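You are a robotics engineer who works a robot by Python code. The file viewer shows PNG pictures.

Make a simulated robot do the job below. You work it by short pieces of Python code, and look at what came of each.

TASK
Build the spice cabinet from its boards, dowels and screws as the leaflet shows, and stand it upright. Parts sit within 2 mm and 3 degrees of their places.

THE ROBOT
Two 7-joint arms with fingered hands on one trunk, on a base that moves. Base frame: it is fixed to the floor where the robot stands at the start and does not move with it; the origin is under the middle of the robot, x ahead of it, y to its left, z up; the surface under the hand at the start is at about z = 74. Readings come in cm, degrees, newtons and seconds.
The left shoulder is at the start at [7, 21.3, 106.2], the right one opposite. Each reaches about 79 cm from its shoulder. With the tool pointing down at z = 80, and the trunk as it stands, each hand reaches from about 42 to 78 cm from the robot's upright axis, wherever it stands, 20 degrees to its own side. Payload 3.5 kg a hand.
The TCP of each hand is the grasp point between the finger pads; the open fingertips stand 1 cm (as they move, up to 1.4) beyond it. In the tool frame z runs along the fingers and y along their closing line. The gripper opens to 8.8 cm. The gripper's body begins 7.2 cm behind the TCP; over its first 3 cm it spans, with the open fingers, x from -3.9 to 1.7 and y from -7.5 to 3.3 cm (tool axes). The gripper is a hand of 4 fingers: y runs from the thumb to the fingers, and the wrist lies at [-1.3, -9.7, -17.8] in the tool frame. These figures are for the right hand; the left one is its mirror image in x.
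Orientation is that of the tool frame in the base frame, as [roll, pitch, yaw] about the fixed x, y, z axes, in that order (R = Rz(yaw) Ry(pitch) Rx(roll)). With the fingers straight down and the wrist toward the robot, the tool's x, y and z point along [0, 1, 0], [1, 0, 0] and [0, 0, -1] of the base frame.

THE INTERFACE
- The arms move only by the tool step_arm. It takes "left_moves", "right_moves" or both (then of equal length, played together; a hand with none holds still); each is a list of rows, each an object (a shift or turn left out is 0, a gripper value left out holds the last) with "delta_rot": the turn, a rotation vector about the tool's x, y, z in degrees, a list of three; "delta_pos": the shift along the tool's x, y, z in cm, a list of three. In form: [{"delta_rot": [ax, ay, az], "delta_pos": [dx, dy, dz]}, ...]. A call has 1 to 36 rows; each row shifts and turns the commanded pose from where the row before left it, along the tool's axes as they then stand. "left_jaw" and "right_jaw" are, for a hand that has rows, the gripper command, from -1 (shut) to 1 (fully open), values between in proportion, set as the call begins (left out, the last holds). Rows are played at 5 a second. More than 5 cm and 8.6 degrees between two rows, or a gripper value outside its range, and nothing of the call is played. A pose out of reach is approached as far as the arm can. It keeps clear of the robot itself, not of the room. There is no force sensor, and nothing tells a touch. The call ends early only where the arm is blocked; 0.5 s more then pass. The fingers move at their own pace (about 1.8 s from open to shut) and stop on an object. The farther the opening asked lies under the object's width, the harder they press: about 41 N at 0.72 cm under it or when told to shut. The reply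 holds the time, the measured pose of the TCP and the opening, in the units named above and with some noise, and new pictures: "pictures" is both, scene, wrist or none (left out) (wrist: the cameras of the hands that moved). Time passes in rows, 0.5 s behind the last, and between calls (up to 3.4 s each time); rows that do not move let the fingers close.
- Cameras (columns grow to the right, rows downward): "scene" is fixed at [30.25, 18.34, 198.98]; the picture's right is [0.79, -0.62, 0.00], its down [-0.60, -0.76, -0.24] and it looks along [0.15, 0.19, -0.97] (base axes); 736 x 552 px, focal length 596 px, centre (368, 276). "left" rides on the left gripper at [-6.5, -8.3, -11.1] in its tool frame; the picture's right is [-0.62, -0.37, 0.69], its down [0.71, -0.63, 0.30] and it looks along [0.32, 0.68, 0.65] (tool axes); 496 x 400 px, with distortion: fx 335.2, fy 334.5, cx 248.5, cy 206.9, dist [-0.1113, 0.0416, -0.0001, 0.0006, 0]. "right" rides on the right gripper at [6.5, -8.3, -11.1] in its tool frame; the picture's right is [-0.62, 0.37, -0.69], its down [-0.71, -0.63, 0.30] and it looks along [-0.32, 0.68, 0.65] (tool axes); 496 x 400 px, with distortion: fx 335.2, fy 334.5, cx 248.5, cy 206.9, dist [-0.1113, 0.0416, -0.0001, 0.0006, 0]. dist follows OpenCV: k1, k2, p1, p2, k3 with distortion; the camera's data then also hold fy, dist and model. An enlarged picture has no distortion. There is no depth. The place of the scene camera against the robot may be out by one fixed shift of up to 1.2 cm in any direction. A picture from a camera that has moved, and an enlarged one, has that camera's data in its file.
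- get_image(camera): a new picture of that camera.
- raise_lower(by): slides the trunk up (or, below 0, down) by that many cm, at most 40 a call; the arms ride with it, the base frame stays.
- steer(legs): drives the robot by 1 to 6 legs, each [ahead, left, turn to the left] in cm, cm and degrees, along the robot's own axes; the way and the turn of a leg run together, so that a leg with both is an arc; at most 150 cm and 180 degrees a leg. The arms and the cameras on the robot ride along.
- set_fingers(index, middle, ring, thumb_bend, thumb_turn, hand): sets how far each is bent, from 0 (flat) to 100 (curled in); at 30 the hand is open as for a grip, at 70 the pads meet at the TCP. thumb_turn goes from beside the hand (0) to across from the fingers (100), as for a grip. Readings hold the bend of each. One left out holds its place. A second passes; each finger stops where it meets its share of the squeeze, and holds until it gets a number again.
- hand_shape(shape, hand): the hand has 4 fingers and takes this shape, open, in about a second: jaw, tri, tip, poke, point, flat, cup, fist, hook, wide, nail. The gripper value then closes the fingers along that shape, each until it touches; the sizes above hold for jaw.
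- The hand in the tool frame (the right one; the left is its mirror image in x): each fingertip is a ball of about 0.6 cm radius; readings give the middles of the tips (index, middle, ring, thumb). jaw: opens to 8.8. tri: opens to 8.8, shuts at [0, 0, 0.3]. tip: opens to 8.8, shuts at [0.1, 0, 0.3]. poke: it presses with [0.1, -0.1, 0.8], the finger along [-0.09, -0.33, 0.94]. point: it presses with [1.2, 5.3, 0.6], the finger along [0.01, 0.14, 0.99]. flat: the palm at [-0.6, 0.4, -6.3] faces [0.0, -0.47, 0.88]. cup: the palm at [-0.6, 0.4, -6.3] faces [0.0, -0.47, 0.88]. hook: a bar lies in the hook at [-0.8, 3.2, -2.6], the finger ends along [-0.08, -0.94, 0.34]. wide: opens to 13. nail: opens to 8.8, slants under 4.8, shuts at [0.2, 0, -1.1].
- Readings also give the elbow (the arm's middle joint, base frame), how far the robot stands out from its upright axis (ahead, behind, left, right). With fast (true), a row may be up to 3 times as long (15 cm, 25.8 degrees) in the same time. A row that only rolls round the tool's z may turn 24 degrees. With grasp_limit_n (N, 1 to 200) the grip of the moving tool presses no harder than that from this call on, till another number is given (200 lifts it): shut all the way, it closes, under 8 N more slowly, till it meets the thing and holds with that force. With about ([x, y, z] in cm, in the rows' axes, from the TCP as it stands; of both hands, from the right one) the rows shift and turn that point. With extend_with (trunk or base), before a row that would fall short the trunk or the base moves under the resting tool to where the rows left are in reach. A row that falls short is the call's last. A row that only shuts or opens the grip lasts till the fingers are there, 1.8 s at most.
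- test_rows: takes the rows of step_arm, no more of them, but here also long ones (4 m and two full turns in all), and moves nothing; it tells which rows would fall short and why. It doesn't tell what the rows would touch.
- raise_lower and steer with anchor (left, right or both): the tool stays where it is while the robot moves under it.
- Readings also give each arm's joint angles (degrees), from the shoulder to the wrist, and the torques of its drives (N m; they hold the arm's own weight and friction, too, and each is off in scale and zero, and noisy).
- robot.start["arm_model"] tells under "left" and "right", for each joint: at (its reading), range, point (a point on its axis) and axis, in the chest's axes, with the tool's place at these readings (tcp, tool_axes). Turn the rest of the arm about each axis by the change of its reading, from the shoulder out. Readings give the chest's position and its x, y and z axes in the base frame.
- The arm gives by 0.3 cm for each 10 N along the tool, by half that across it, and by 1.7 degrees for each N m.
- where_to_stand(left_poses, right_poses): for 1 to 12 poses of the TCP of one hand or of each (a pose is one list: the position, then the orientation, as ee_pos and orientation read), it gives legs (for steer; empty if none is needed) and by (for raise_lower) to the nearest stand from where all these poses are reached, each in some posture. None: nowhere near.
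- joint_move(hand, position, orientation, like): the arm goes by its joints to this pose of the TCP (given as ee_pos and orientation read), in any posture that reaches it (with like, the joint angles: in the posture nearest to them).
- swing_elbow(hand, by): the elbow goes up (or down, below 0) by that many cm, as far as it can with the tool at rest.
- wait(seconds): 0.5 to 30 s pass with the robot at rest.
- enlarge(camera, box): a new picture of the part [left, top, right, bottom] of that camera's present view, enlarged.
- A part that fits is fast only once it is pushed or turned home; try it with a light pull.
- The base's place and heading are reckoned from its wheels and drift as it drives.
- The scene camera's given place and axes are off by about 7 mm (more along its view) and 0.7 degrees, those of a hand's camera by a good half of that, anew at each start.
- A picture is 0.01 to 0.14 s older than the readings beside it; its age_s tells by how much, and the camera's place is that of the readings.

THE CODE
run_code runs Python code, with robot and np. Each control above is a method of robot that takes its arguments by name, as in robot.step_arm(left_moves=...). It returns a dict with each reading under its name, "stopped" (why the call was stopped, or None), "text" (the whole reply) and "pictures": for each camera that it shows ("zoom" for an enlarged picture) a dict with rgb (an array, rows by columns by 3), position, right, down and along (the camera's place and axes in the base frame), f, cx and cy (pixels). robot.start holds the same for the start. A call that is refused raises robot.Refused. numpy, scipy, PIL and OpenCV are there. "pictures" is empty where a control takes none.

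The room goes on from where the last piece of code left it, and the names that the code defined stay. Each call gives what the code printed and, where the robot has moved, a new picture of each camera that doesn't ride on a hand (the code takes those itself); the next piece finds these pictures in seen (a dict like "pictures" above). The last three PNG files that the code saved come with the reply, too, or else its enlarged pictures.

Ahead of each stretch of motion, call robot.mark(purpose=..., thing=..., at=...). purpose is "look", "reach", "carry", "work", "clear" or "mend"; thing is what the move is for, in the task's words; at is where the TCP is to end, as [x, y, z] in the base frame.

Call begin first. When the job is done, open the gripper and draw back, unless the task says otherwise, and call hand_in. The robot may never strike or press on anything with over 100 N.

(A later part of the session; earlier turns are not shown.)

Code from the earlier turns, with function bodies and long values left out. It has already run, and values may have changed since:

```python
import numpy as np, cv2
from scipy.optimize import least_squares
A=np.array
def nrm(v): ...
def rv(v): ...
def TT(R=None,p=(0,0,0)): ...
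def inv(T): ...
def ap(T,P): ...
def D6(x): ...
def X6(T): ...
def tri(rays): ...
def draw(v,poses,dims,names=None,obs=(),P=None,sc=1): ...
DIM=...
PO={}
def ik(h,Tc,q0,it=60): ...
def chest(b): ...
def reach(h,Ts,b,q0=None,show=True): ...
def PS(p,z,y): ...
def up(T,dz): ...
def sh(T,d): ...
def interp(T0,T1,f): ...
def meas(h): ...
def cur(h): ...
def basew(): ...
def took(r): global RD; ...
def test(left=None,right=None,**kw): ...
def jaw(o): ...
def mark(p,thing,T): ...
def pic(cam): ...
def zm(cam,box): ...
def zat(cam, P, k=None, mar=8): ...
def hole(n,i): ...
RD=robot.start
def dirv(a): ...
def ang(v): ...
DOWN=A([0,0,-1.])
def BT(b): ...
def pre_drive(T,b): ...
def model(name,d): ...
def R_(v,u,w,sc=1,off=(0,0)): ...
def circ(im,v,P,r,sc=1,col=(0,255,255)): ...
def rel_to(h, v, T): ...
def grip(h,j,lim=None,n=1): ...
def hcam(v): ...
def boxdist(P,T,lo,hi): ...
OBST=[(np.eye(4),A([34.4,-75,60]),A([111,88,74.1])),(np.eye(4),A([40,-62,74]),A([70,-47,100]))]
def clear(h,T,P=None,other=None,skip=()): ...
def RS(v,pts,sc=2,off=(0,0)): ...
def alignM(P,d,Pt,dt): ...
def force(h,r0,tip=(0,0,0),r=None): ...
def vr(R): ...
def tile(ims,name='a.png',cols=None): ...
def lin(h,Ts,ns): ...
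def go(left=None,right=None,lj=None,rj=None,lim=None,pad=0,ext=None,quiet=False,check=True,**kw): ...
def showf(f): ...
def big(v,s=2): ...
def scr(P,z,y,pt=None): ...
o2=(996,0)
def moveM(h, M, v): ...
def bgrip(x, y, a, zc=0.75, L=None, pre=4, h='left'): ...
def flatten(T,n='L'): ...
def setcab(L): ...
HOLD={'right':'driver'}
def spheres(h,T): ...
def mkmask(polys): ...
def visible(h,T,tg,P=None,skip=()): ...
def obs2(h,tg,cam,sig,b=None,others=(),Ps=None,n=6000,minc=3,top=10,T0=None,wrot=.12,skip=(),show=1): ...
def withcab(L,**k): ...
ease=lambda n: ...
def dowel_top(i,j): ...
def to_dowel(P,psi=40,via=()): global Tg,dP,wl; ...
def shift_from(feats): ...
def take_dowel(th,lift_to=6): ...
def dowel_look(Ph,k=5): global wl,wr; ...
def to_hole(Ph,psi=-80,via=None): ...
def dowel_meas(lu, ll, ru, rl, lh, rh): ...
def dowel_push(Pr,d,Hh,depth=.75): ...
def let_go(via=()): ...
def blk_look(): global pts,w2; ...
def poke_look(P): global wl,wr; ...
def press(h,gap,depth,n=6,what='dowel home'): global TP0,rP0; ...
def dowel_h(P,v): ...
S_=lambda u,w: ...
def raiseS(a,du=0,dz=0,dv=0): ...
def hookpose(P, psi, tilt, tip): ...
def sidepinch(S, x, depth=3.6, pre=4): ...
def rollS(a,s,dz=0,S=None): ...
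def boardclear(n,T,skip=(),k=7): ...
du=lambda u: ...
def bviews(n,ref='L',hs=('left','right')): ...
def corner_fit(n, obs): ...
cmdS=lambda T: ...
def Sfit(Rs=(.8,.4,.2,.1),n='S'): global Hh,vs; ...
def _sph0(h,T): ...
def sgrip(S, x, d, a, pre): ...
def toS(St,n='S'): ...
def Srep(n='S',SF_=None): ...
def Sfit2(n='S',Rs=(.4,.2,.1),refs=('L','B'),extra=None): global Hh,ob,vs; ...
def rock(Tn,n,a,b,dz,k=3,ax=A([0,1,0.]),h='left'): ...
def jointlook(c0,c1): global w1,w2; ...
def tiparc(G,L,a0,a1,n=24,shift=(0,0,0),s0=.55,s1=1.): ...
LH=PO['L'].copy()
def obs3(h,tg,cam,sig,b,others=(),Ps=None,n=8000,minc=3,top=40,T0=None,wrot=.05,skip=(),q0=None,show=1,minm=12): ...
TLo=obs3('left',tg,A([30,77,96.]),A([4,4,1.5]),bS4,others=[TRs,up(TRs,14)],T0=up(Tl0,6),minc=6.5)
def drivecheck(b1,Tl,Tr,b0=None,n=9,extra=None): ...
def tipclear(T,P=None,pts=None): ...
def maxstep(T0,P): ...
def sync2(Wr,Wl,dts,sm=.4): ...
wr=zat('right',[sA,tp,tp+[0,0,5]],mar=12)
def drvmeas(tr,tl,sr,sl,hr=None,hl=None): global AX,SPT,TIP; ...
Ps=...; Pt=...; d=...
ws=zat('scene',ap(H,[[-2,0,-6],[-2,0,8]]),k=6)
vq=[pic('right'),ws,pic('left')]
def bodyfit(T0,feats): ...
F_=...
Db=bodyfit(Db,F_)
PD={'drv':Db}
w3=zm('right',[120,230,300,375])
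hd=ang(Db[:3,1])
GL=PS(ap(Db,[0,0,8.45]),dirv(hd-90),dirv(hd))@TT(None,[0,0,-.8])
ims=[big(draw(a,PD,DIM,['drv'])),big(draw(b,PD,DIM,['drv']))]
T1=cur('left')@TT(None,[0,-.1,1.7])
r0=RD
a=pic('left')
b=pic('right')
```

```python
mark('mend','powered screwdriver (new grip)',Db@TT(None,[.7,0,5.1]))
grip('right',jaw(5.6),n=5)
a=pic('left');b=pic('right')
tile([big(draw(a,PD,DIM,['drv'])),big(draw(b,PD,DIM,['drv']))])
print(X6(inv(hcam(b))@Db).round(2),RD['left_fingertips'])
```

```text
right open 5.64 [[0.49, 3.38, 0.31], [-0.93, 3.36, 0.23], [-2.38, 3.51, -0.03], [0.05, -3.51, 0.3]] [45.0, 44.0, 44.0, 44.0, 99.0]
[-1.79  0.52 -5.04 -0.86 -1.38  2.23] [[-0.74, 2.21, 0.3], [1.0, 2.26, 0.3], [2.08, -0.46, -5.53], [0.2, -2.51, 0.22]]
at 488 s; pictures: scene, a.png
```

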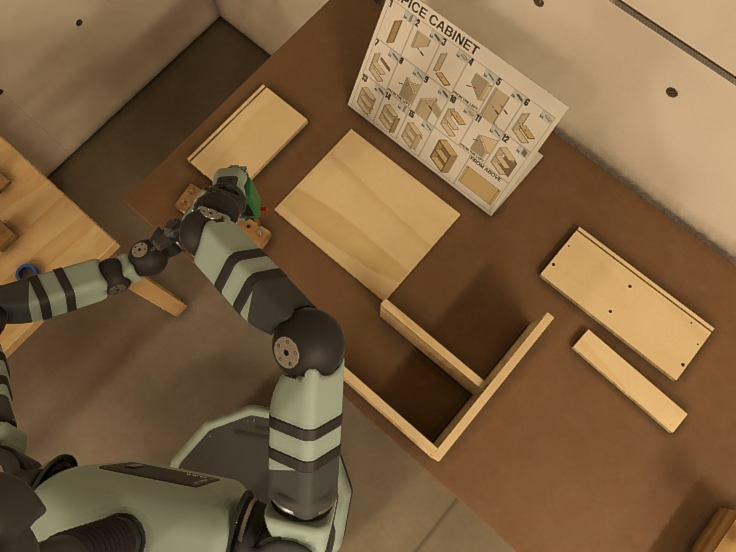

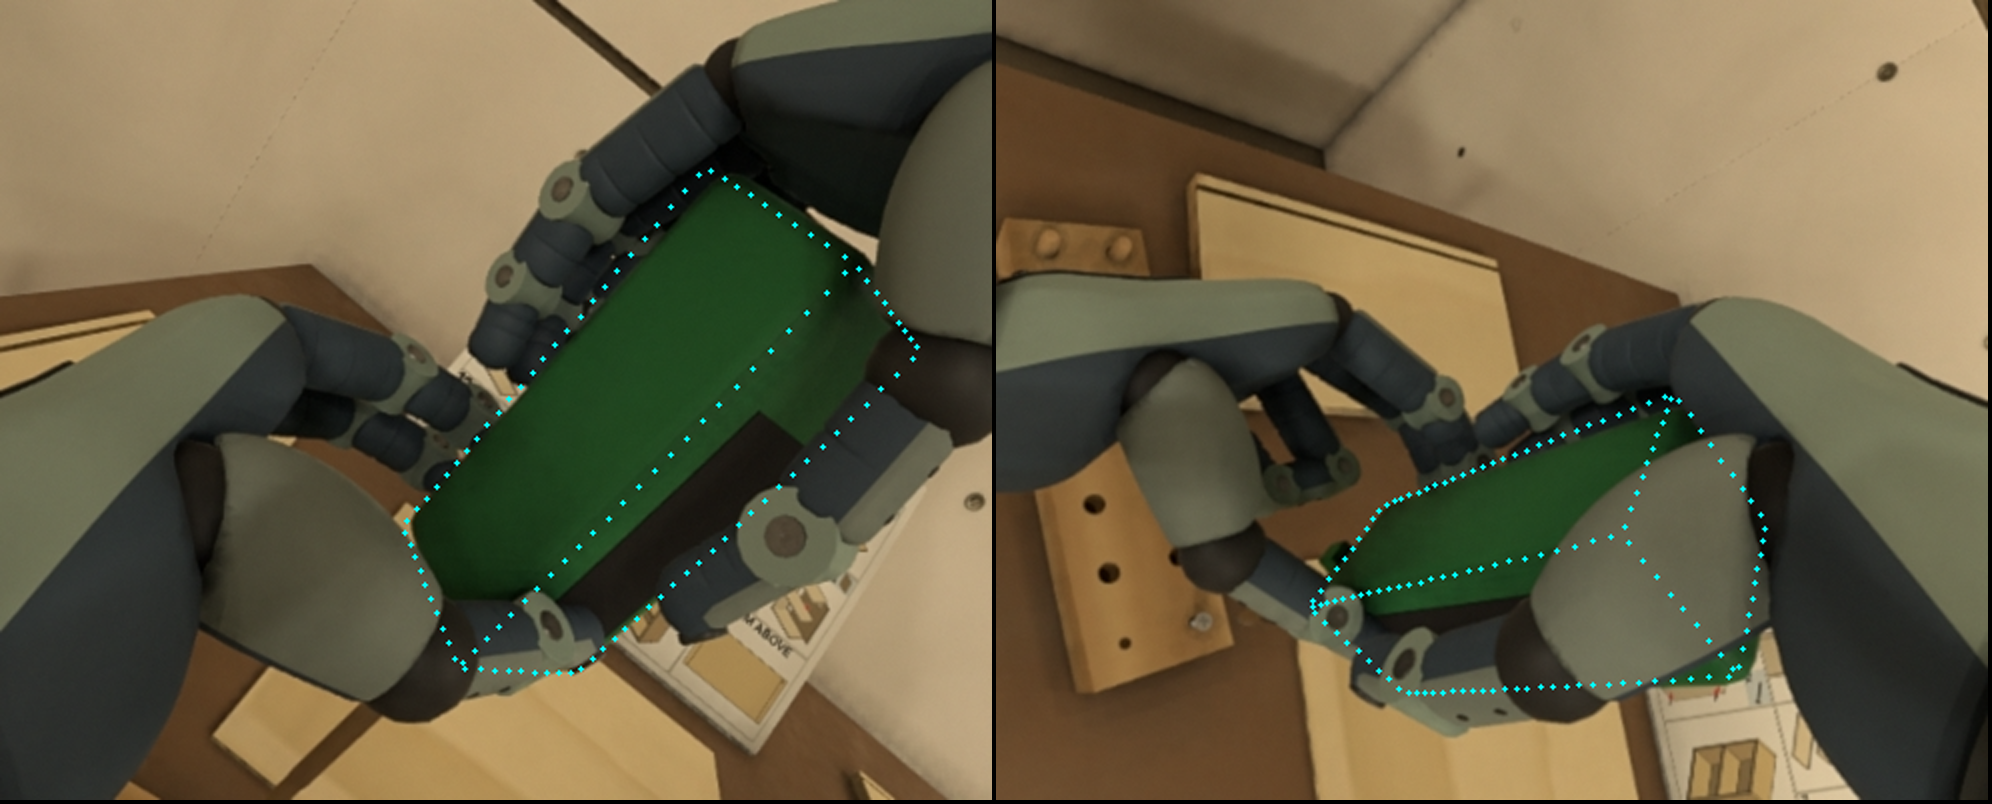

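```python
Tn=rel_to('right',b,Db@TT(None,[.6,-.1,5.0]))
go(right=lin('right',[Tn],[3]),quiet=True)
grip('right',-1,200,n=8)
a=pic('left');b=pic('right')
tile([big(draw(a,PD,DIM,['drv'])),big(draw(b,PD,DIM,['drv']))])
print(X6(inv(hcam(b))@Db).round(2),RD['left_fingertips'])
```

```text
right open 2.67 [[0.61, 2.26, 0.29], [-0.86, 2.16, 0.31], [-2.31, 2.19, -0.03], [0.1, -2.51, 0.25]] [55.0, 55.0, 56.0, 55.0, 100.0]
[-0.59 -0.13 -5.09  0.07 -0.09  0.17] [[-0.26, 2.2, 0.31], [0.64, 2.2, 0.4], [2.08, -0.46, -5.53], [0.2, -2.51, 0.22]]
at 492 s; pictures: scene, a.png
```

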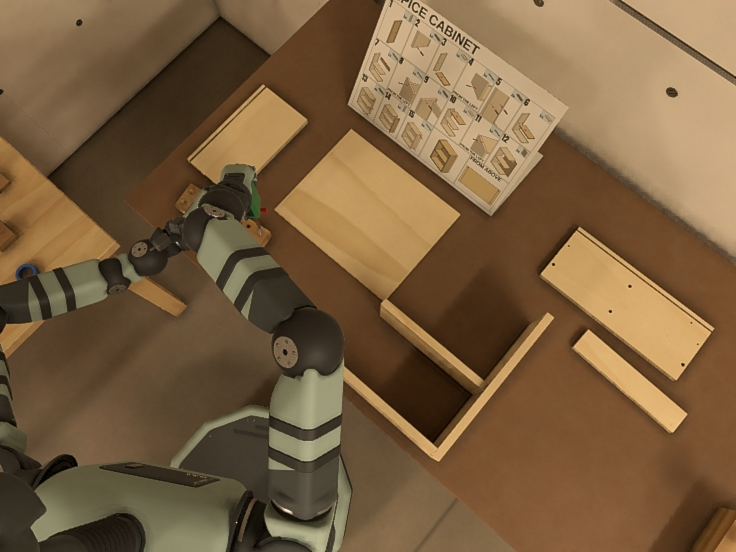

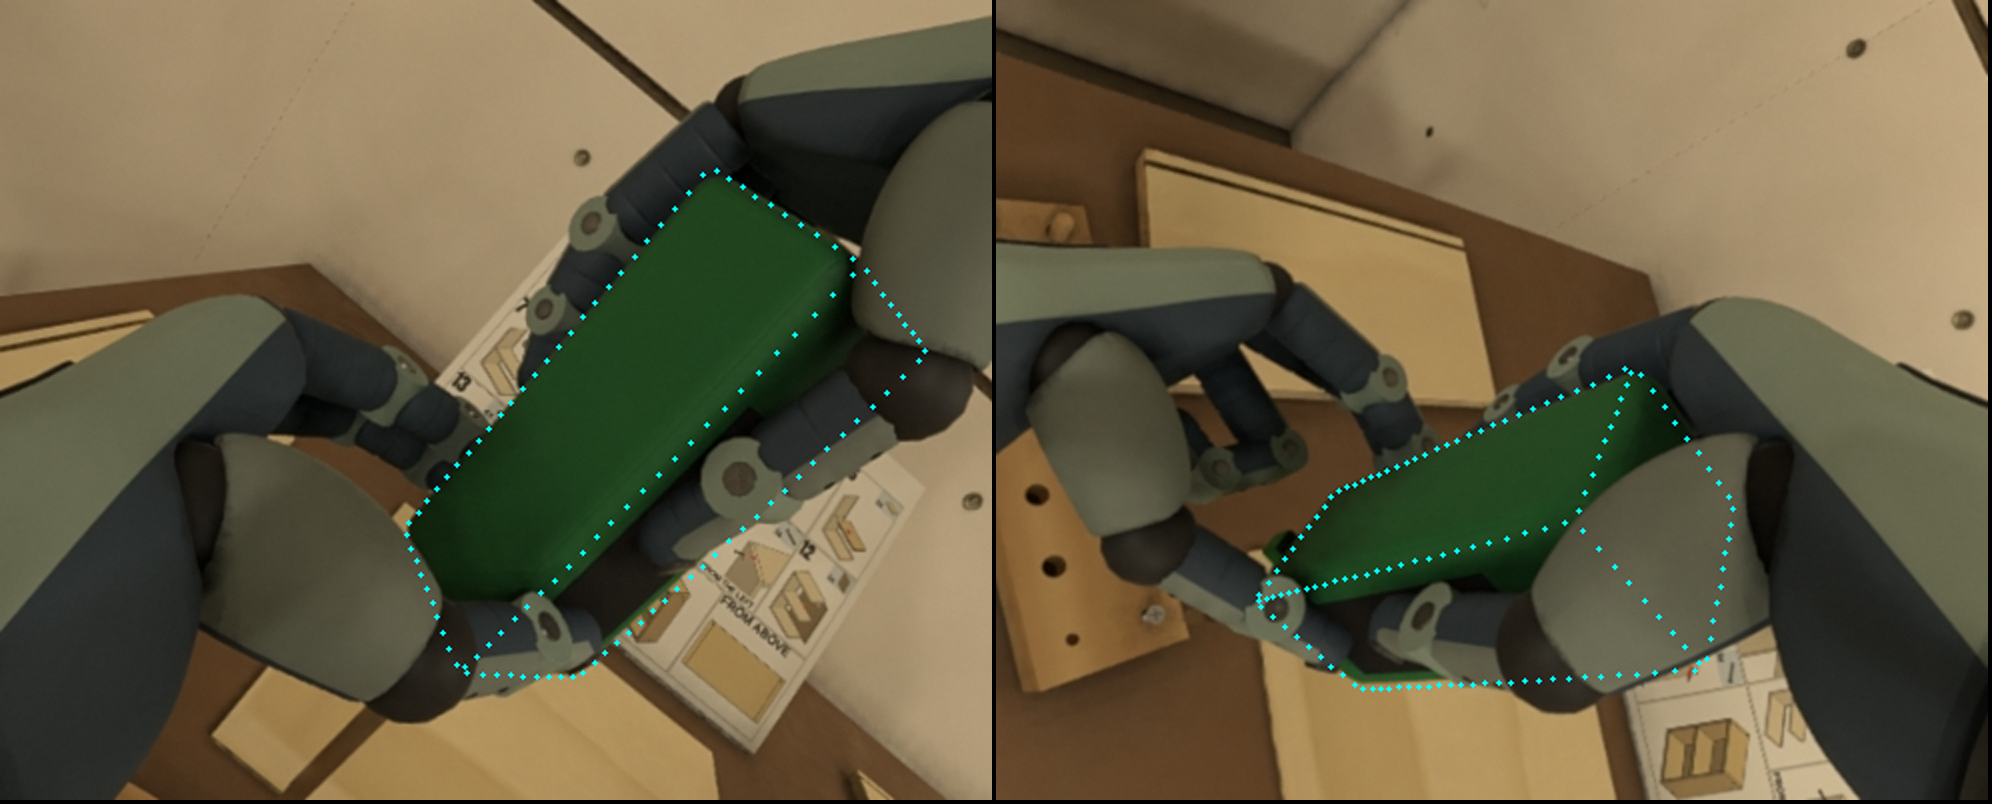

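```python
Hn=hcam(b);TIP=ap(inv(Hn),Pt);AX=Hn[:3,:3].T@d;SPT=TIP+AX*3.15;print(TIP,AX)
T0l=cur('left');T0r=cur('right')
Tr1=moveM('right',alignM(Pt,d,Ps+[0,0,.8],DOWN),b)
mark('reach','screw for the rail',Tr1)
PR,PL=sync2([T0r,T0r,T0r,interp(T0r,Tr1,.5),Tr1],[T0l,T0l@TT(None,[0,0,-3]),T0l@TT(None,[.5,0,-7]),interp(T0l@TT(None,[1.5,0,-9]),TLo,.5),TLo],[.7,.4,.4,.5,.6])
go(left=PL,right=PR,lj=jaw(6.2))
tp=ap(meas('right'),TIP)
wr=zat('right',[Ps,tp+[0,0,3]],k=6);wl=zat('left',[Ps,tp+[0,0,3]],k=6)
tile([big(wr),big(wl)],'a.png');print(RD['right_fingertips'])
```

```text
[-0.61849266 -0.16015247 16.47278853] [-0.00151119 -0.00120212  0.99999814]
left t 496 p [41.29 74.51 87.01] dp [0.1  0.42 0.01] dr [-0.19 -0.02  0.27] open 6.29 q [78, 50, 65, 67, -25, -30, -15] elb [ -1.  75. 104.]
right t 496 p [48.12 58.13 94.96] dp [ 0.05  0.14 -0.21] dr [ 0.02 -0.03 -0.08] open 2.63 q [118, 1, 62, 74, 53, -1, -25] elb [ 36.  25. 123.]
[[0.61, 2.26, 0.29], [-0.89, 2.31, 0.23], [-2.17, 2.25, -0.03], [-0.15, -2.55, 0.22]]
at 496 s; pictures: scene, a.png
```

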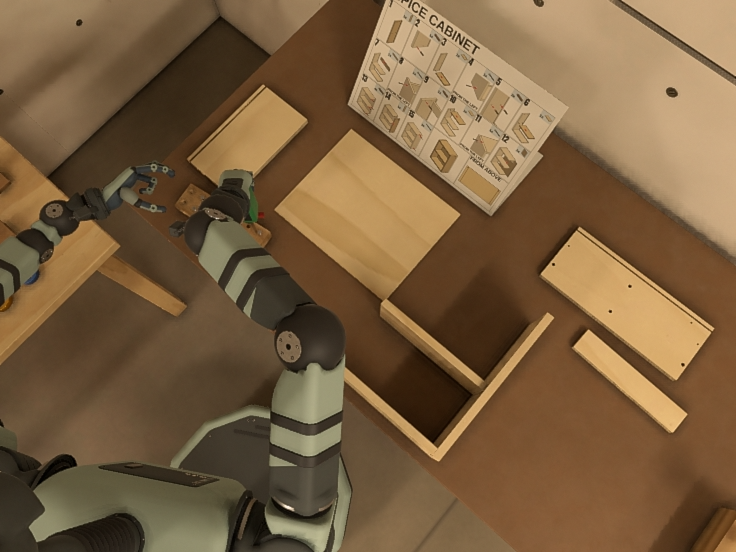

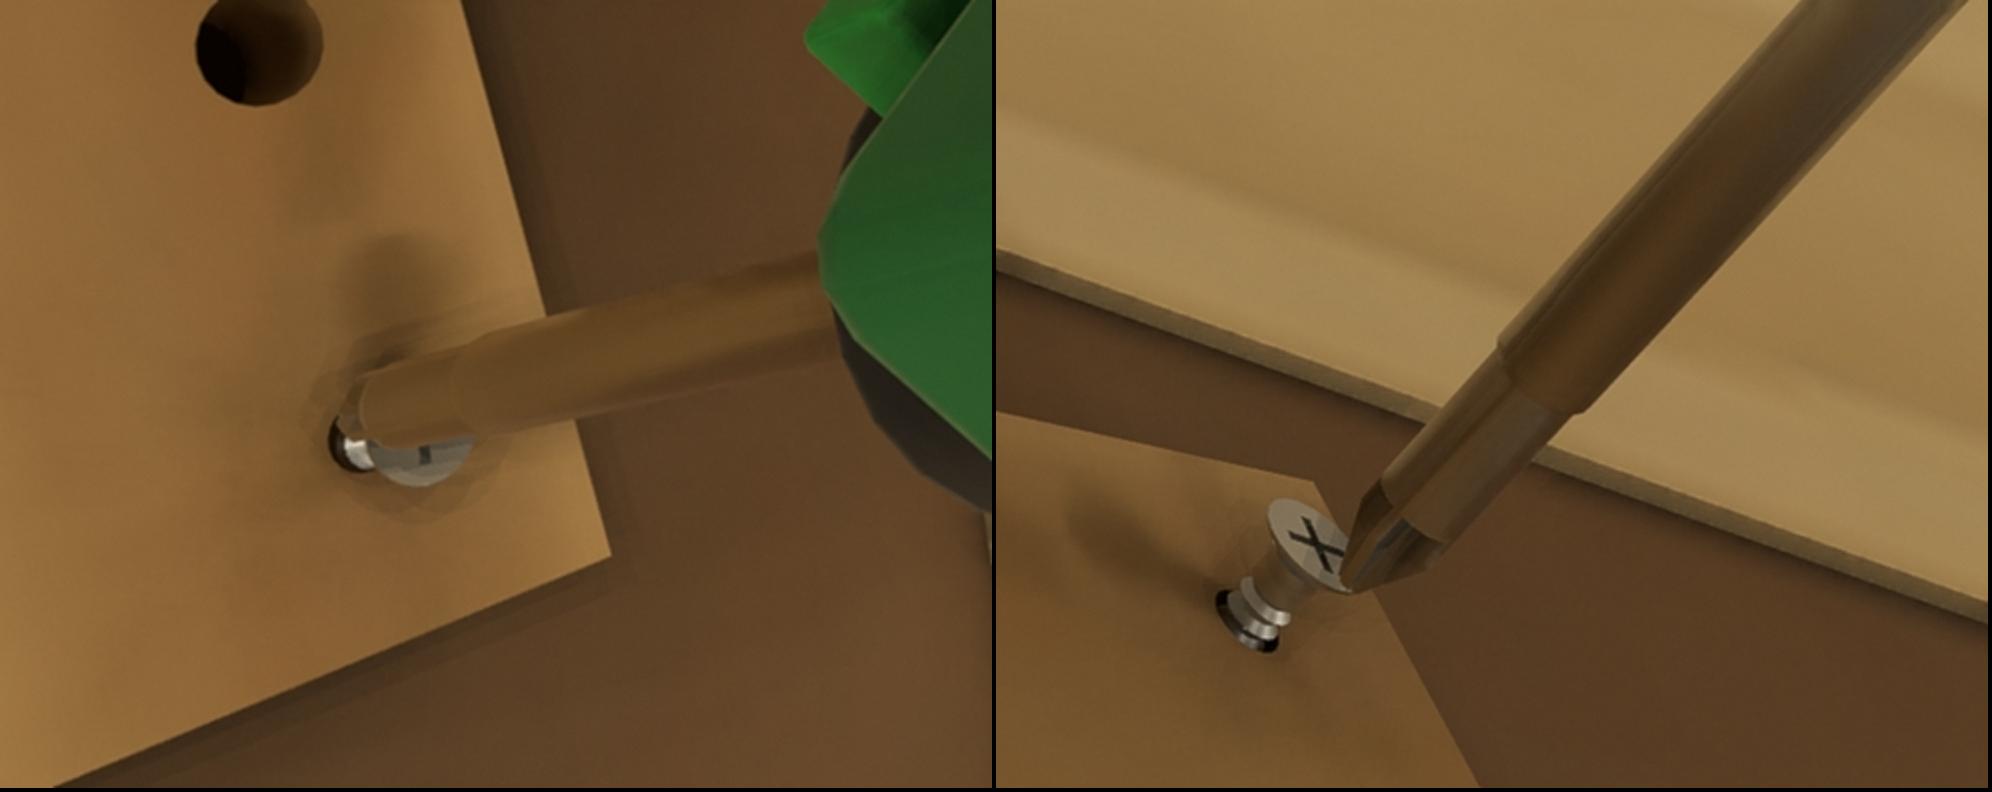

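```python
Pt,d,Ps=drvmeas((345,420),(1347,586),[(480,340),(800,255),(490,432),(800,359)],[(1510,333),(1800,2),(1592,403),(1965,2)],(422,433),(1317,546))
```

```text
tip [47.81 57.78 78.08] [0.034 0.034] dir [-0.035  0.002 -0.999] TIP [-0.22 -0.44 16.82] AX [ 0.02  -0.027  0.999]
head [48.44 57.58 77.77] [0.028 0.028] [ 0.63 -0.2  -0.31]
at 496 s; pictures: none, as the robot has not moved
```

```python
T1=moveM('right',alignM(Pt,d,Ps+[0,0,.35],DOWN),wr)
go(right=lin('right',[T1],[3]))
wr=zat('right',[Ps,Ps+[0,0,3]],k=6);wl=zat('left',[Ps,Ps+[0,0,3]],k=6)
tile([big(wr),big(wl)],'a.png')
```

```text
right t 498 p [48.2  58.22 95.11] dp [ 0.08  0.39 -0.1 ] dr [ 0.22 -0.03 -0.07] open 2.61 q [119, 1, 61, 75, 53, 1, -24] elb [ 36.  26. 123.]
at 498 s; pictures: scene, a.png
```

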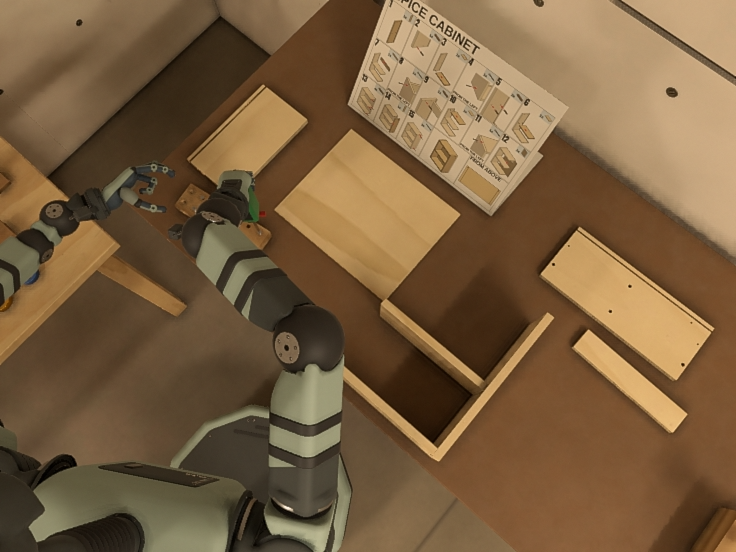

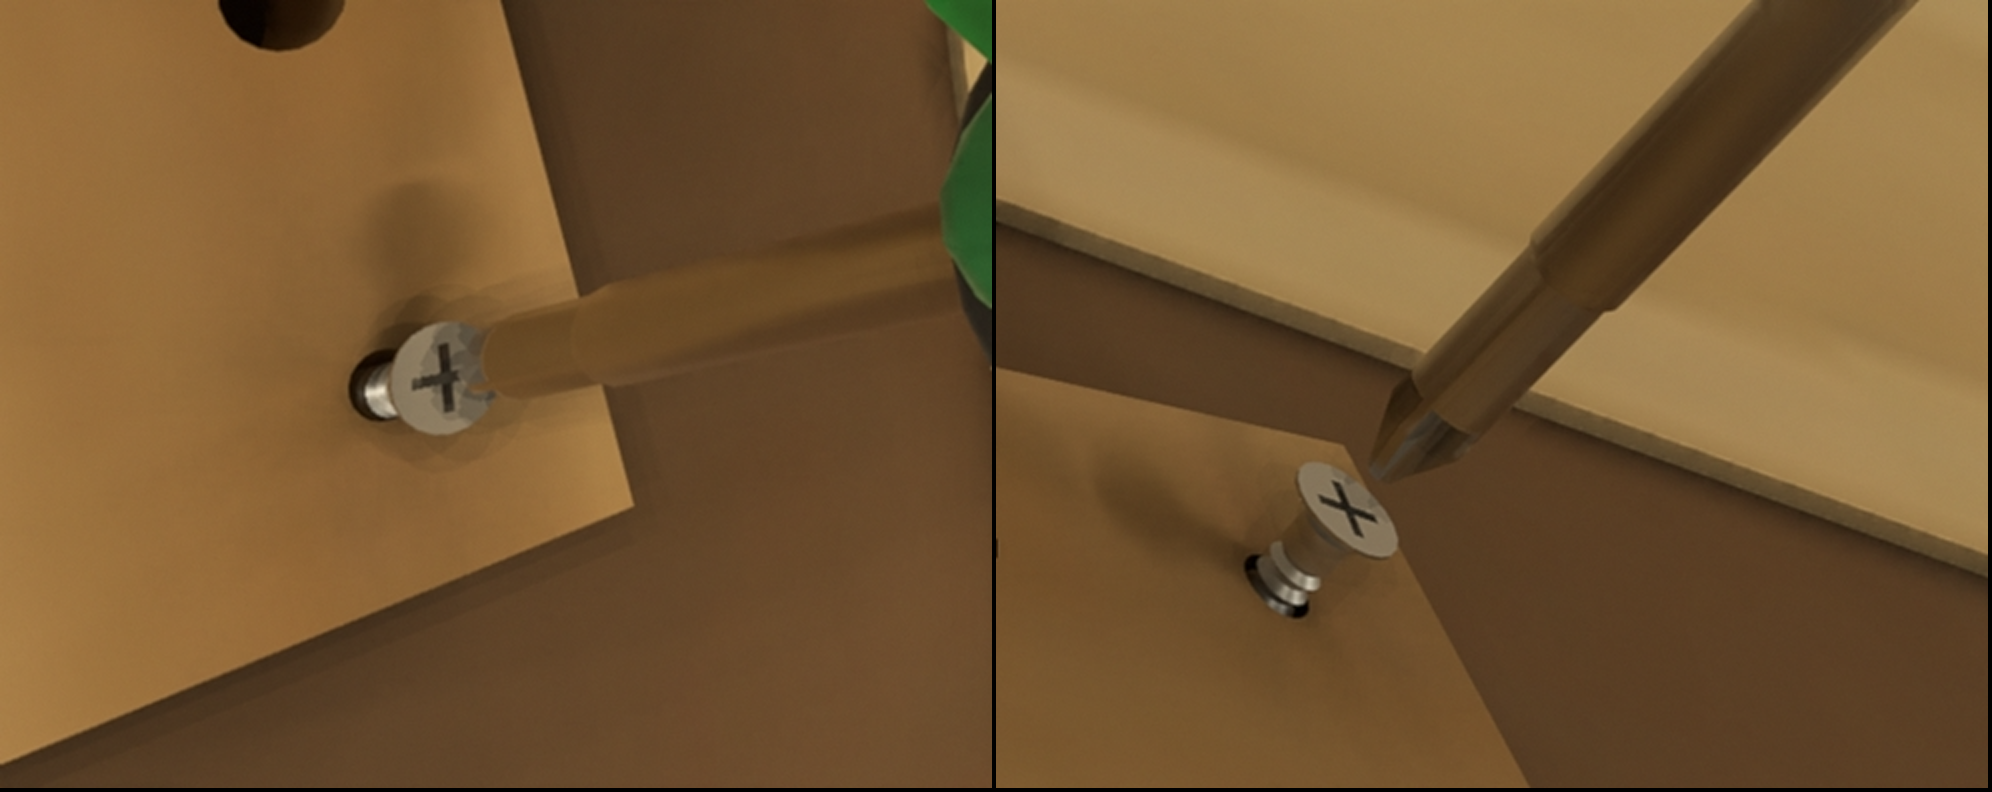

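```python
def headoff(tr,tl,hr,hl):
    RR=lambda p:R_(wr,*p,2);RL=lambda p:R_(wl,*p,2,o2)
    Pt,e=tri([RR(tr),RL(tl)]);Ps,e2=tri([RR(hr),RL(hl)]);print((Ps-Pt).round(2),np.round(e+e2,3));return Pt,Ps
Pt,Ps=headoff((467,380),(1378,473),(447,378),(1347,510))
def seat(dd,depth=.8):
    global rS0
    rS0=RD;Tq=cur('right');T1=sh(Tq,[dd[0]*.8,dd[1]*.8,min(dd[2]+.15,0)]);T2=sh(Tq,[dd[0]*.8,dd[1]*.8,dd[2]-depth])
    go(right=lin('right',[T1,T2],[1,5]),pad=1);print(force('right',rS0,TIP))
seat(Ps-Pt)
wr=zat('right',[Ps,Ps+[0,0,3]],k=6);wl=zat('left',[Ps,Ps+[0,0,3]],k=6)
tile([big(wr),big(wl)],'a.png')
```

```text
[-0.01  0.03 -0.4 ] [0.053 0.053 0.091 0.091]
right t 500 p [48.16 58.17 94.36] dp [0.05 0.31 0.35] dr [ 0.29 -0.1  -0.07] open 2.6 q [118, 1, 61, 76, 53, 2, -24] elb [ 36.  26. 123.]
[-0.2  0.  -7.3]
at 501 s; pictures: scene, a.png
```

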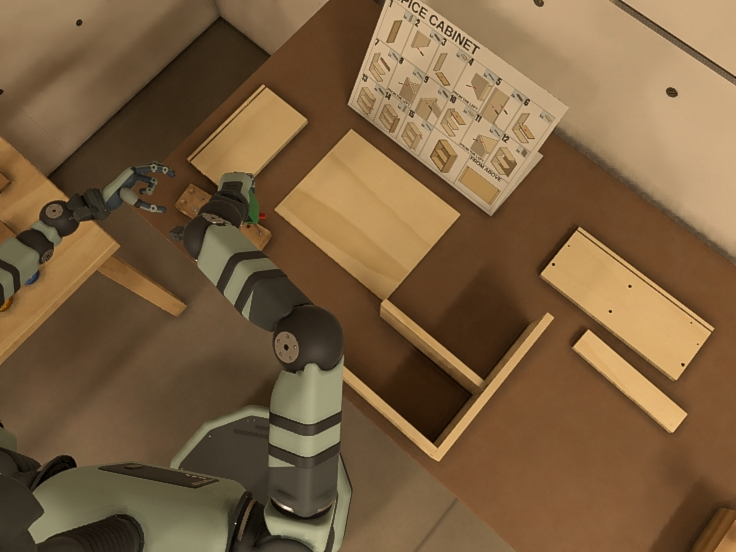

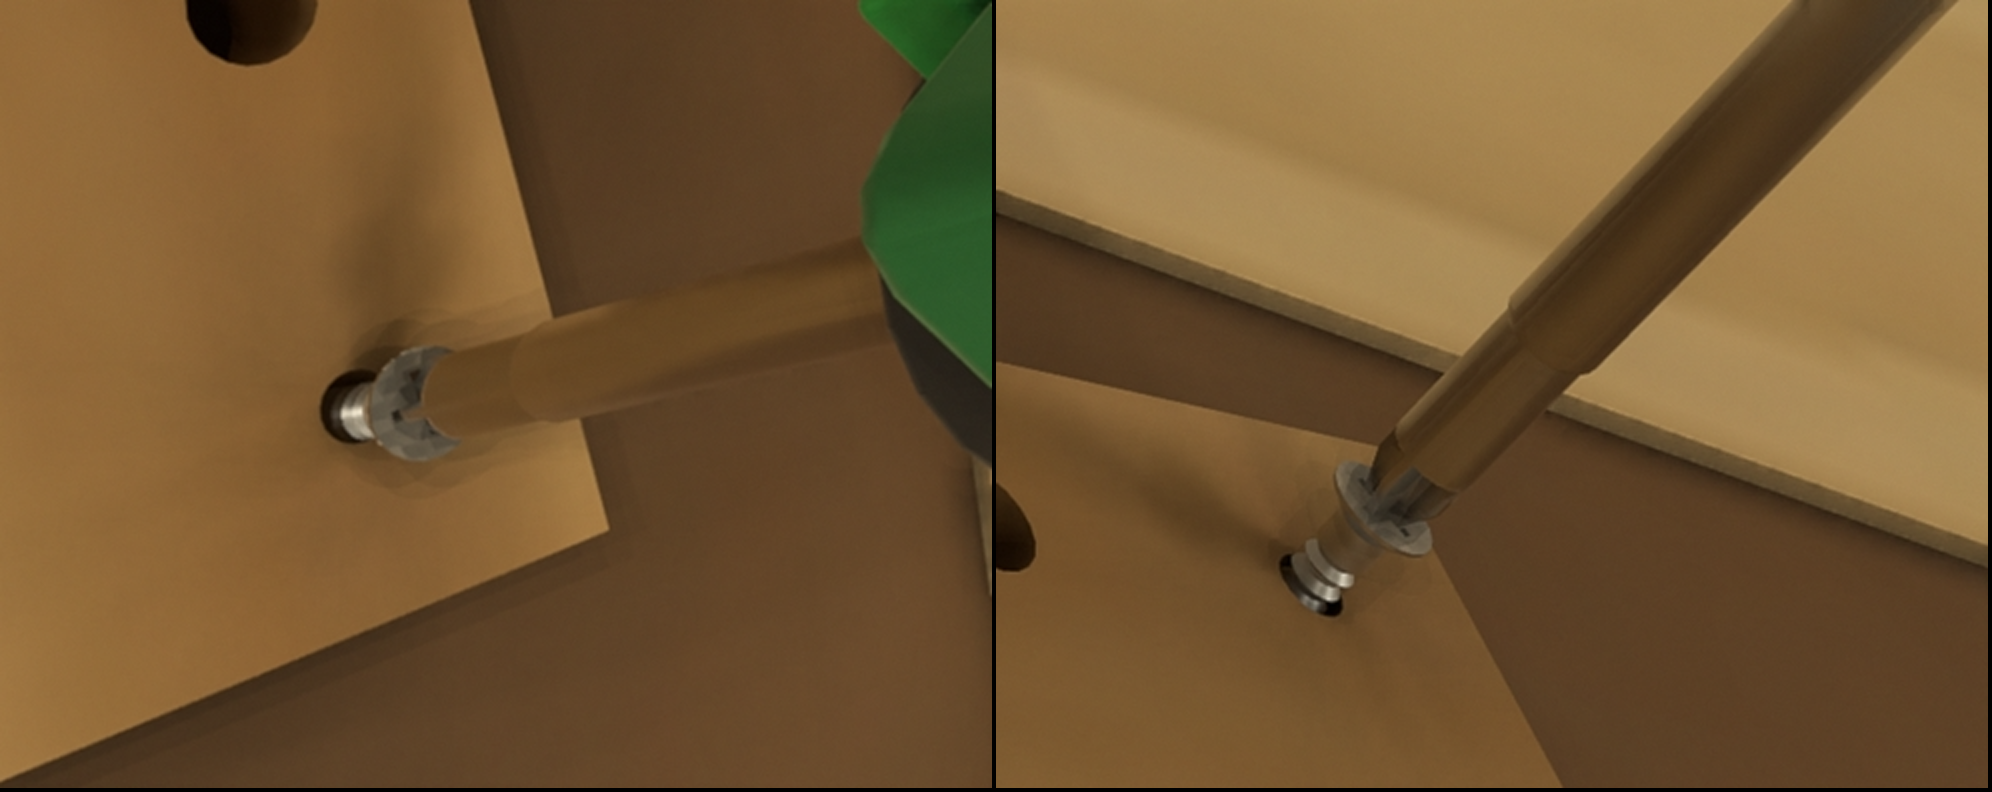

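```python
T6=cur('right')
mark('carry','screw for the rail',up(T6,6))
go(right=[(up(T6,1.2),2.5),(up(T6,3.6),4),(up(T6,5.5),7)])
tp=ap(meas('right'),TIP)
wr=zat('right',tp+[0,0,-1],k=6);wl=zat('left',[tp+[0,0,-3.4],tp+[0,0,1.5]],k=5)
tile([big(wr),big(wl)],'a.png')
```

```text
right t 504 p [48.15 58.16 99.52] dp [0.04 0.31 0.01] dr [ 0.22 -0.03 -0.07] open 2.54 q [124, 0, 62, 73, 56, -5, -26] elb [ 35.  25. 125.]
at 504 s; pictures: scene, a.png
```

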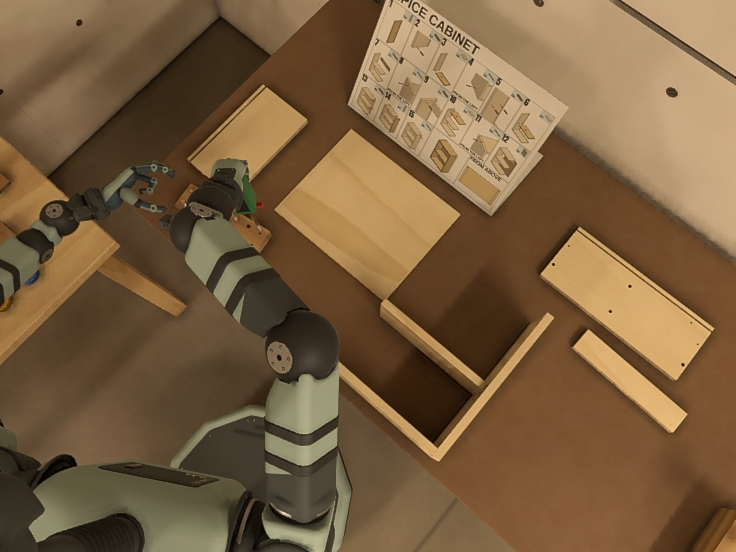

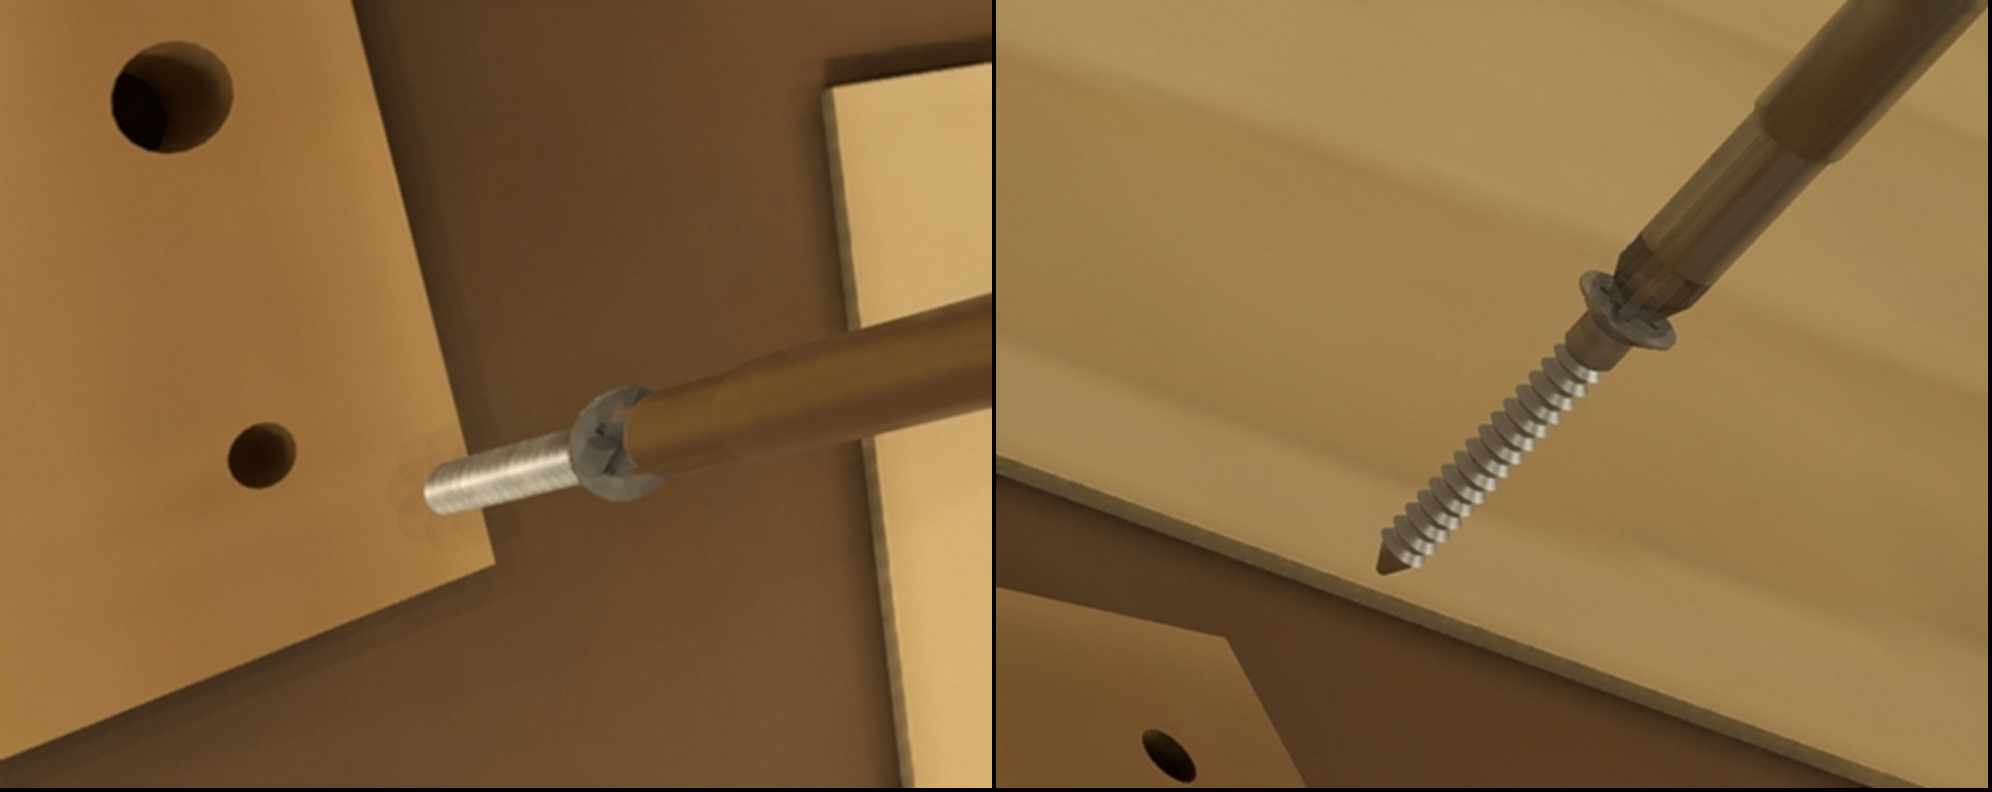

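```python
def scrmeas(pr,pl,hr,hl):
    global SPT,AX,TIP
    RR=lambda p:R_(wr,*p,2);RL=lambda p:R_(wl,*p,2,o2)
    Sp,e=tri([RR(pr),RL(pl)]);Hd,e2=tri([RR(hr),RL(hl)]);H=hcam(wr);SPT=ap(inv(H),Sp);ax=H[:3,:3].T@nrm(Sp-Hd)
    print('SPT',SPT.round(2),'len %.2f'%np.linalg.norm(Sp-Hd),'ax',ax.round(3),'dir',nrm(Sp-Hd).round(3),np.round(e+e2,3));return Sp,Hd
scrmeas((432,492),(1381,572),(625,443),(1628,310))
TIP=SPT-AX*3.15
PO['Ra']=PO['Ra']@TT(np.diag([-1.,-1,1]),[28,23.9,0]);print(PO['Ra'].round(2))
def railgrip(T,x=5.3): return T@PS([x,12.2,29.8],[0,-1,0],[0,0,1])
GRa=railgrip(PO['Ra']);GRp=railgrip(LH);print(GRa[:3,3],GRp[:3,3])
h9=hole('L',9);X=LH[:3,0];print(h9)
res=[]
for YD in([1,0,-.7],[.6,0,-1],[.3,0,-1]):
  TRa=scr(h9-X*1,X,YD);TRe=scr(h9+X*3.5,X,YD)
  print(YD,round(clear('right',TRa),1),round(clear('right',TRa,other=GRp),1))
  for b in([8,-10,-15,105],[10,-15,-10,105],[10,-12,0,105],[12,-10,-20,105],[10,-20,0,105],[8,-12,-10,100],[8,-12,-10,110]):
    ml=reach('left',[up(GRa,8),GRa,up(GRp,5),GRp],b,[120,10,60,80,50,0,-10],show=False);mr=reach('right',[TRa,TRe],b,[98,70,60,96,20,-50,3],show=False)
    print(b,round(ml),round(mr))
```

```text
SPT [-0.67 -0.83 19.8 ] len 3.48 ax [ 0.011 -0.037  0.999] dir [ 0.001 -0.014 -1.   ] [0.018 0.018 0.011 0.011]
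[[ 4.000e-02  0.000e+00  1.000e+00  4.443e+01]
 [ 1.000e+00  0.000e+00 -4.000e-02 -3.290e+01]
 [ 0.000e+00  1.000e+00  0.000e+00  6.278e+01]
 [ 0.000e+00  0.000e+00  0.000e+00  1.000e+00]]
[ 74.43394604 -28.90145102  74.98455114] [66.77968132  5.54286535 86.18455114]
[66.7804674   0.24286541 85.93455114]
[1, 0, -0.7] 2.9 2.9
[8, -10, -15, 105] -67 43
[10, -15, -10, 105] 13 48
[10, -12, 0, 105] -202 48
[12, -10, -20, 105] 15 42
[10, -20, 0, 105] 6 48
[8, -12, -10, 100] -88 51
[8, -12, -10, 110] -207 47
[0.6, 0, -1] 2.9 2.9
[8, -10, -15, 105] -67 37
[10, -15, -10, 105] 13 44
[10, -12, 0, 105] -202 55
[12, -10, -20, 105] 15 36
[10, -20, 0, 105] 6 53
[8, -12, -10, 100] -88 45
[8, -12, -10, 110] -207 42
[0.3, 0, -1] 2.9 2.9
[8, -10, -15, 105] -67 31
[10, -15, -10, 105] 13 40
[10, -12, 0, 105] -202 61
[12, -10, -20, 105] 15 31
[10, -20, 0, 105] 6 50
[8, -12, -10, 100] -88 40
[8, -12, -10, 110] -207 37
at 504 s; pictures: none, as the robot has not moved
```

```python
YD=[.6,0,-1];TRa=scr(h9-X*1,X,YD);TRe=scr(h9+X*3.5,X,YD)
for b in([13,-16,-15,105],[13,-16,-15,110],[14,-18,-15,110],[14,-14,-20,110],[14,-20,-10,110],[12,-18,-15,104]):
    ml=[round(reach('left',[T],b,[120,10,60,80,50,0,-10],show=False)) for T in(up(GRa,15),GRa,up(GRp,5),GRp)];mr=reach('right',[TRa,TRe],b,[98,70,60,96,20,-50,3],show=False)
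    print(b,ml,round(mr))
bR=[14,-18,-15,110]
reach('left',[up(GRa,15),GRa,up(GRp,5),GRp],bR,[120,10,60,80,50,0,-10]);reach('right',[TRa,TRe],bR,[98,70,60,96,20,-50,3])
M=BT(bR)@inv(BT(basew()));print((M@cur('left'))[:3,3],(M@cur('right'))[:3,3])
drivecheck(bR,up(cur('left'),12),up(cur('right'),12))
for p,tl in(([48,-20,88],45),([50,-22,90],45),([52,-24,88],30)):
    T=scr(p,[0,np.cos(np.radians(tl)),-np.sin(np.radians(tl))],[1,-.3,-.5]);print(T[:3,3].round(0),round(clear('right',T,other=GRa),1));reach('right',[T],bR,RD['right_joint angles'])
```

```text
[13, -16, -15, 105] [20, 23, 14, 19] 39
[13, -16, -15, 110] [21, 24, 19, 21] 37
[14, -18, -15, 110] [24, 26, 16, 20] 36
[14, -14, -20, 110] [23, 26, 12, 15] 34
[14, -20, -10, 110] [22, 25, 22, 24] 41
[12, -18, -15, 104] [22, 25, 13, 18] 35
 q [117.   1.  51.  77.  57.   2.  -0.] err 0.0 mar 24 elb [ 52.  -8. 122.] wr [ 65. -27. 108.]
 q [ 90.   3.  62.  65.  56.  25. -14.] err 0.0 mar 26 elb [ 55.  -8. 109.] wr [ 65. -27.  93.]
 q [142.  75.  43. 125.  68.  20. -31.] err 0.0 mar 16 elb [ 41.  26. 116.] wr [ 57.   7. 109.]
 q [129.  77.  46. 124.  61.  28. -35.] err 0.0 mar 20 elb [ 42.  26. 114.] wr [ 57.   7. 104.]
 q [ 87.  19.  68.  79.  11. -20.  40.] err 0.0 mar 42 elb [ 41. -55. 107.] wr [ 62. -38.  95.]
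 q [ 86.  13.  68.  78.  11. -16.  43.] err 0.0 mar 36 elb [ 43. -52. 107.] wr [ 62. -34.  95.]
[ 79.6025399  -14.77223589  86.99681595] [ 72.90652265 -31.10119364  99.50645072]
[[19.7 19.9 19.6 18.5 13.3 13.7 12.1  9.6  9. ]
 [18.  20.8 13.1 12.5 12.9  7.1 12.3 19.6 13.3]
 [14.7 17.5 10.9  9.8 11.8  3.7 10.6 16.2 12.9]]
[ 49. -33. 103.] 6.8
 q [129.  52.  82. 140.  58.  -5.  35.] err 0.0 mar 4 elb [ 25. -65. 123.] wr [ 39. -43. 118.]
[ 51. -35. 105.] 5.9
 q [131.  53.  81. 133.  59. -10.  28.] err 0.0 mar 11 elb [ 25. -65. 123.] wr [ 41. -45. 120.]
[ 53. -41.  99.] -2.3
 q [114.  69.  75. 127.  43. -10.   8.] err 0.0 mar 17 elb [ 20. -69. 115.] wr [ 44. -54. 111.]
at 504 s; pictures: none, as the robot has not moved
```

```python
bR=[14,-20,-10,110]
def armpts(h,T,b,q0):
    C=chest(b);q,e,m,P=ik(h,inv(C)@T,q0,40);P=ap(C,P);s,el,w=P[1],P[3],P[5]
    pts=[el+(w-el)*f for f in(0,.25,.5,.75)]+[s+(el-s)*f for f in(.5,.75)];r=[6.5,5.5,4.5,4.5,6,6]
    c,rr=spheres(h,T);pts+=list(c);r+=list(rr)
    if HOLD.get(h)=='driver': pts+=list(ap(T,[SPT,TIP,TIP-AX*4,TIP-AX*9,TIP-AX*13]));r+=[.3,.4,.4,2.5,2.8]
    return A(pts),A(r),m-10*e,q
def worldclear(c,r,P=None,skip=()):
    P=P or PO
    return min([(boxdist(c,*o)-r).min() for o in OBST]+[(boxdist(c,P[n],model(n,DIM)['lo'],model(n,DIM)['hi'])-r).min() for n in P if n not in skip and '@' not in n])
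def pairclear(a,b): return (np.linalg.norm(a[0][:,None]-b[0][None],axis=2)-a[1][:,None]-b[1][None]).min()
qL=[120,10,60,80,50,0,-10]
LA=[armpts('left',T,bR,qL) for T in(up(GRa,20),up(GRa,10),GRa)]
rng=np.random.default_rng(0);Tpost=BT(bR)@inv(BT(basew()))@up(cur('right'),14);C_l=[]
for i in range(4000):
    T=interp(Tpost,TRa,rng.uniform(0,.8));T=TT(rv(rng.normal(size=3)*12)@T[:3,:3],A([55,-42,112])+rng.normal(size=3)*[6,6,6])
    cost=np.linalg.norm(T[:3,3]-TRa[:3,3])+.1*np.linalg.norm(vr(T[:3,:3].T@TRa[:3,:3]))+.1*np.linalg.norm(vr(T[:3,:3].T@Tpost[:3,:3]))
    if min(clear('right',T),tipclear(T))>3.5 and ap(T,SPT)[2]>93: C_l.append((cost,i,T))
C_l.sort(key=lambda x:x[0]);k=0
for cost,i,T in C_l[:400]:
    a=armpts('right',T,bR,RD['right_joint angles']);pc=min(pairclear(a,l) for l in LA)
    if a[2]>15 and pc>5 and worldclear(a[0],a[1])>2:
        print(round(cost),T[:3,3].round(0),ap(T,SPT).round(0),T[:3,1].round(2),a[3].round(0),round(pc,1));k+=1
        if k==1: TRw=T
        if k>4: break
```

```text
40 [ 53. -37. 104.] [ 46. -20.  97.] [ 0.76 -0.04 -0.65] [121.  63.  77. 119.  47. -33.  19.] 6.4
40 [ 53. -38. 104.] [ 49. -20.  96.] [ 0.84 -0.1  -0.53] [120.  68.  80. 124.  46. -24.  17.] 6.3
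40 [ 52. -38. 105.] [ 46. -21.  95.] [ 0.74 -0.14 -0.66] [126.  60.  75. 120.  53. -32.  22.] 7.5
41 [ 53. -38. 105.] [ 42. -27.  94.] [ 0.77  0.07 -0.64] [133.  44.  63. 102.  55. -49.  -6.] 5.5
41 [ 51. -37. 106.] [ 48. -19.  97.] [ 0.68 -0.28 -0.68] [130.  61.  79. 126.  56. -28.  37.] 7.2
at 504 s; pictures: none, as the robot has not moved
```

```python
TLp=pre_drive(up(GRa,21),bR);TRp_=pre_drive(TRw,bR);drivecheck(bR,TLp,TRp_)
T0r=cur('right');T0l=cur('left')
Wr=[up(T0r,5),up(interp(T0r,TRp_,.35),6),up(interp(T0r,TRp_,.7),3),TRp_]
Wl=[up(T0l,3),up(interp(T0l,TLp,.15),5),up(interp(T0l,TLp,.55),3),TLp]
PR,PL=sync2(Wr,Wl,[.5,.8,.9,.9])
def pathcheck(PL=None,PR=None,b=None,P=None,skipL=(),skipR=(),k=2):
    b=basew() if b is None else b;qa=RD['left_joint angles'];qb=RD['right_joint angles'];o=[]
    n=len(PL if PL is not None else PR)
    for i in list(range(0,n-1,k))+[n-1]:
        a=armpts('left',PL[i] if PL is not None else cur('left'),b,qa);c=armpts('right',PR[i] if PR is not None else cur('right'),b,qb);qa,qb=a[3],c[3]
        o.append([a[2],c[2],worldclear(a[0],a[1],P,skipL),worldclear(c[0],c[1],P,skipR),pairclear(a,c)])
    for nm,r in zip(('margin L','margin R','world L','world R','pair'),np.round(o,0).astype(int).T): print(nm,r.tolist())
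pathcheck(PL,PR);test(left=PL,right=PR)
```

```text
[[18.2 19.1 11.2  9.5 11.1  7.4  9.5 18.3 11.4]
 [15.1 11.3 10.1  9.   8.9  8.9 10.9 10.   3.6]
 [15.5 10.9 10.1 10.   9.1  9.   9.5 14.6  9.6]]
margin L [57, 58, 63, 61, 54, 50, 49, 36, 23, 21]
margin R [23, 23, 28, 30, 30, 31, 33, 31, 26, 25]
world L [8, 10, 12, 14, 15, 16, 17, 17, 18, 18]
world R [3, 6, 8, 12, 15, 17, 19, 17, 15, 15]
pair [16, 17, 16, 16, 15, 14, 11, 9, 7, 7]
18 rows: every row is in reach
left fingertips at the last pose, as now bent (base frame): [[41.0, 67.8, 95.7], [40.0, 68.7, 95.8], [36.1, 66.4, 100.8], [35.5, 62.7, 95.8]]
right fingertips at the last pose, as now bent (base frame): [[31.2, 45.0, 103.0], [31.1, 44.1, 102.0], [31.4, 43.0, 101.3], [28.8, 41.7, 105.6]]
at 504 s; pictures: scene
```

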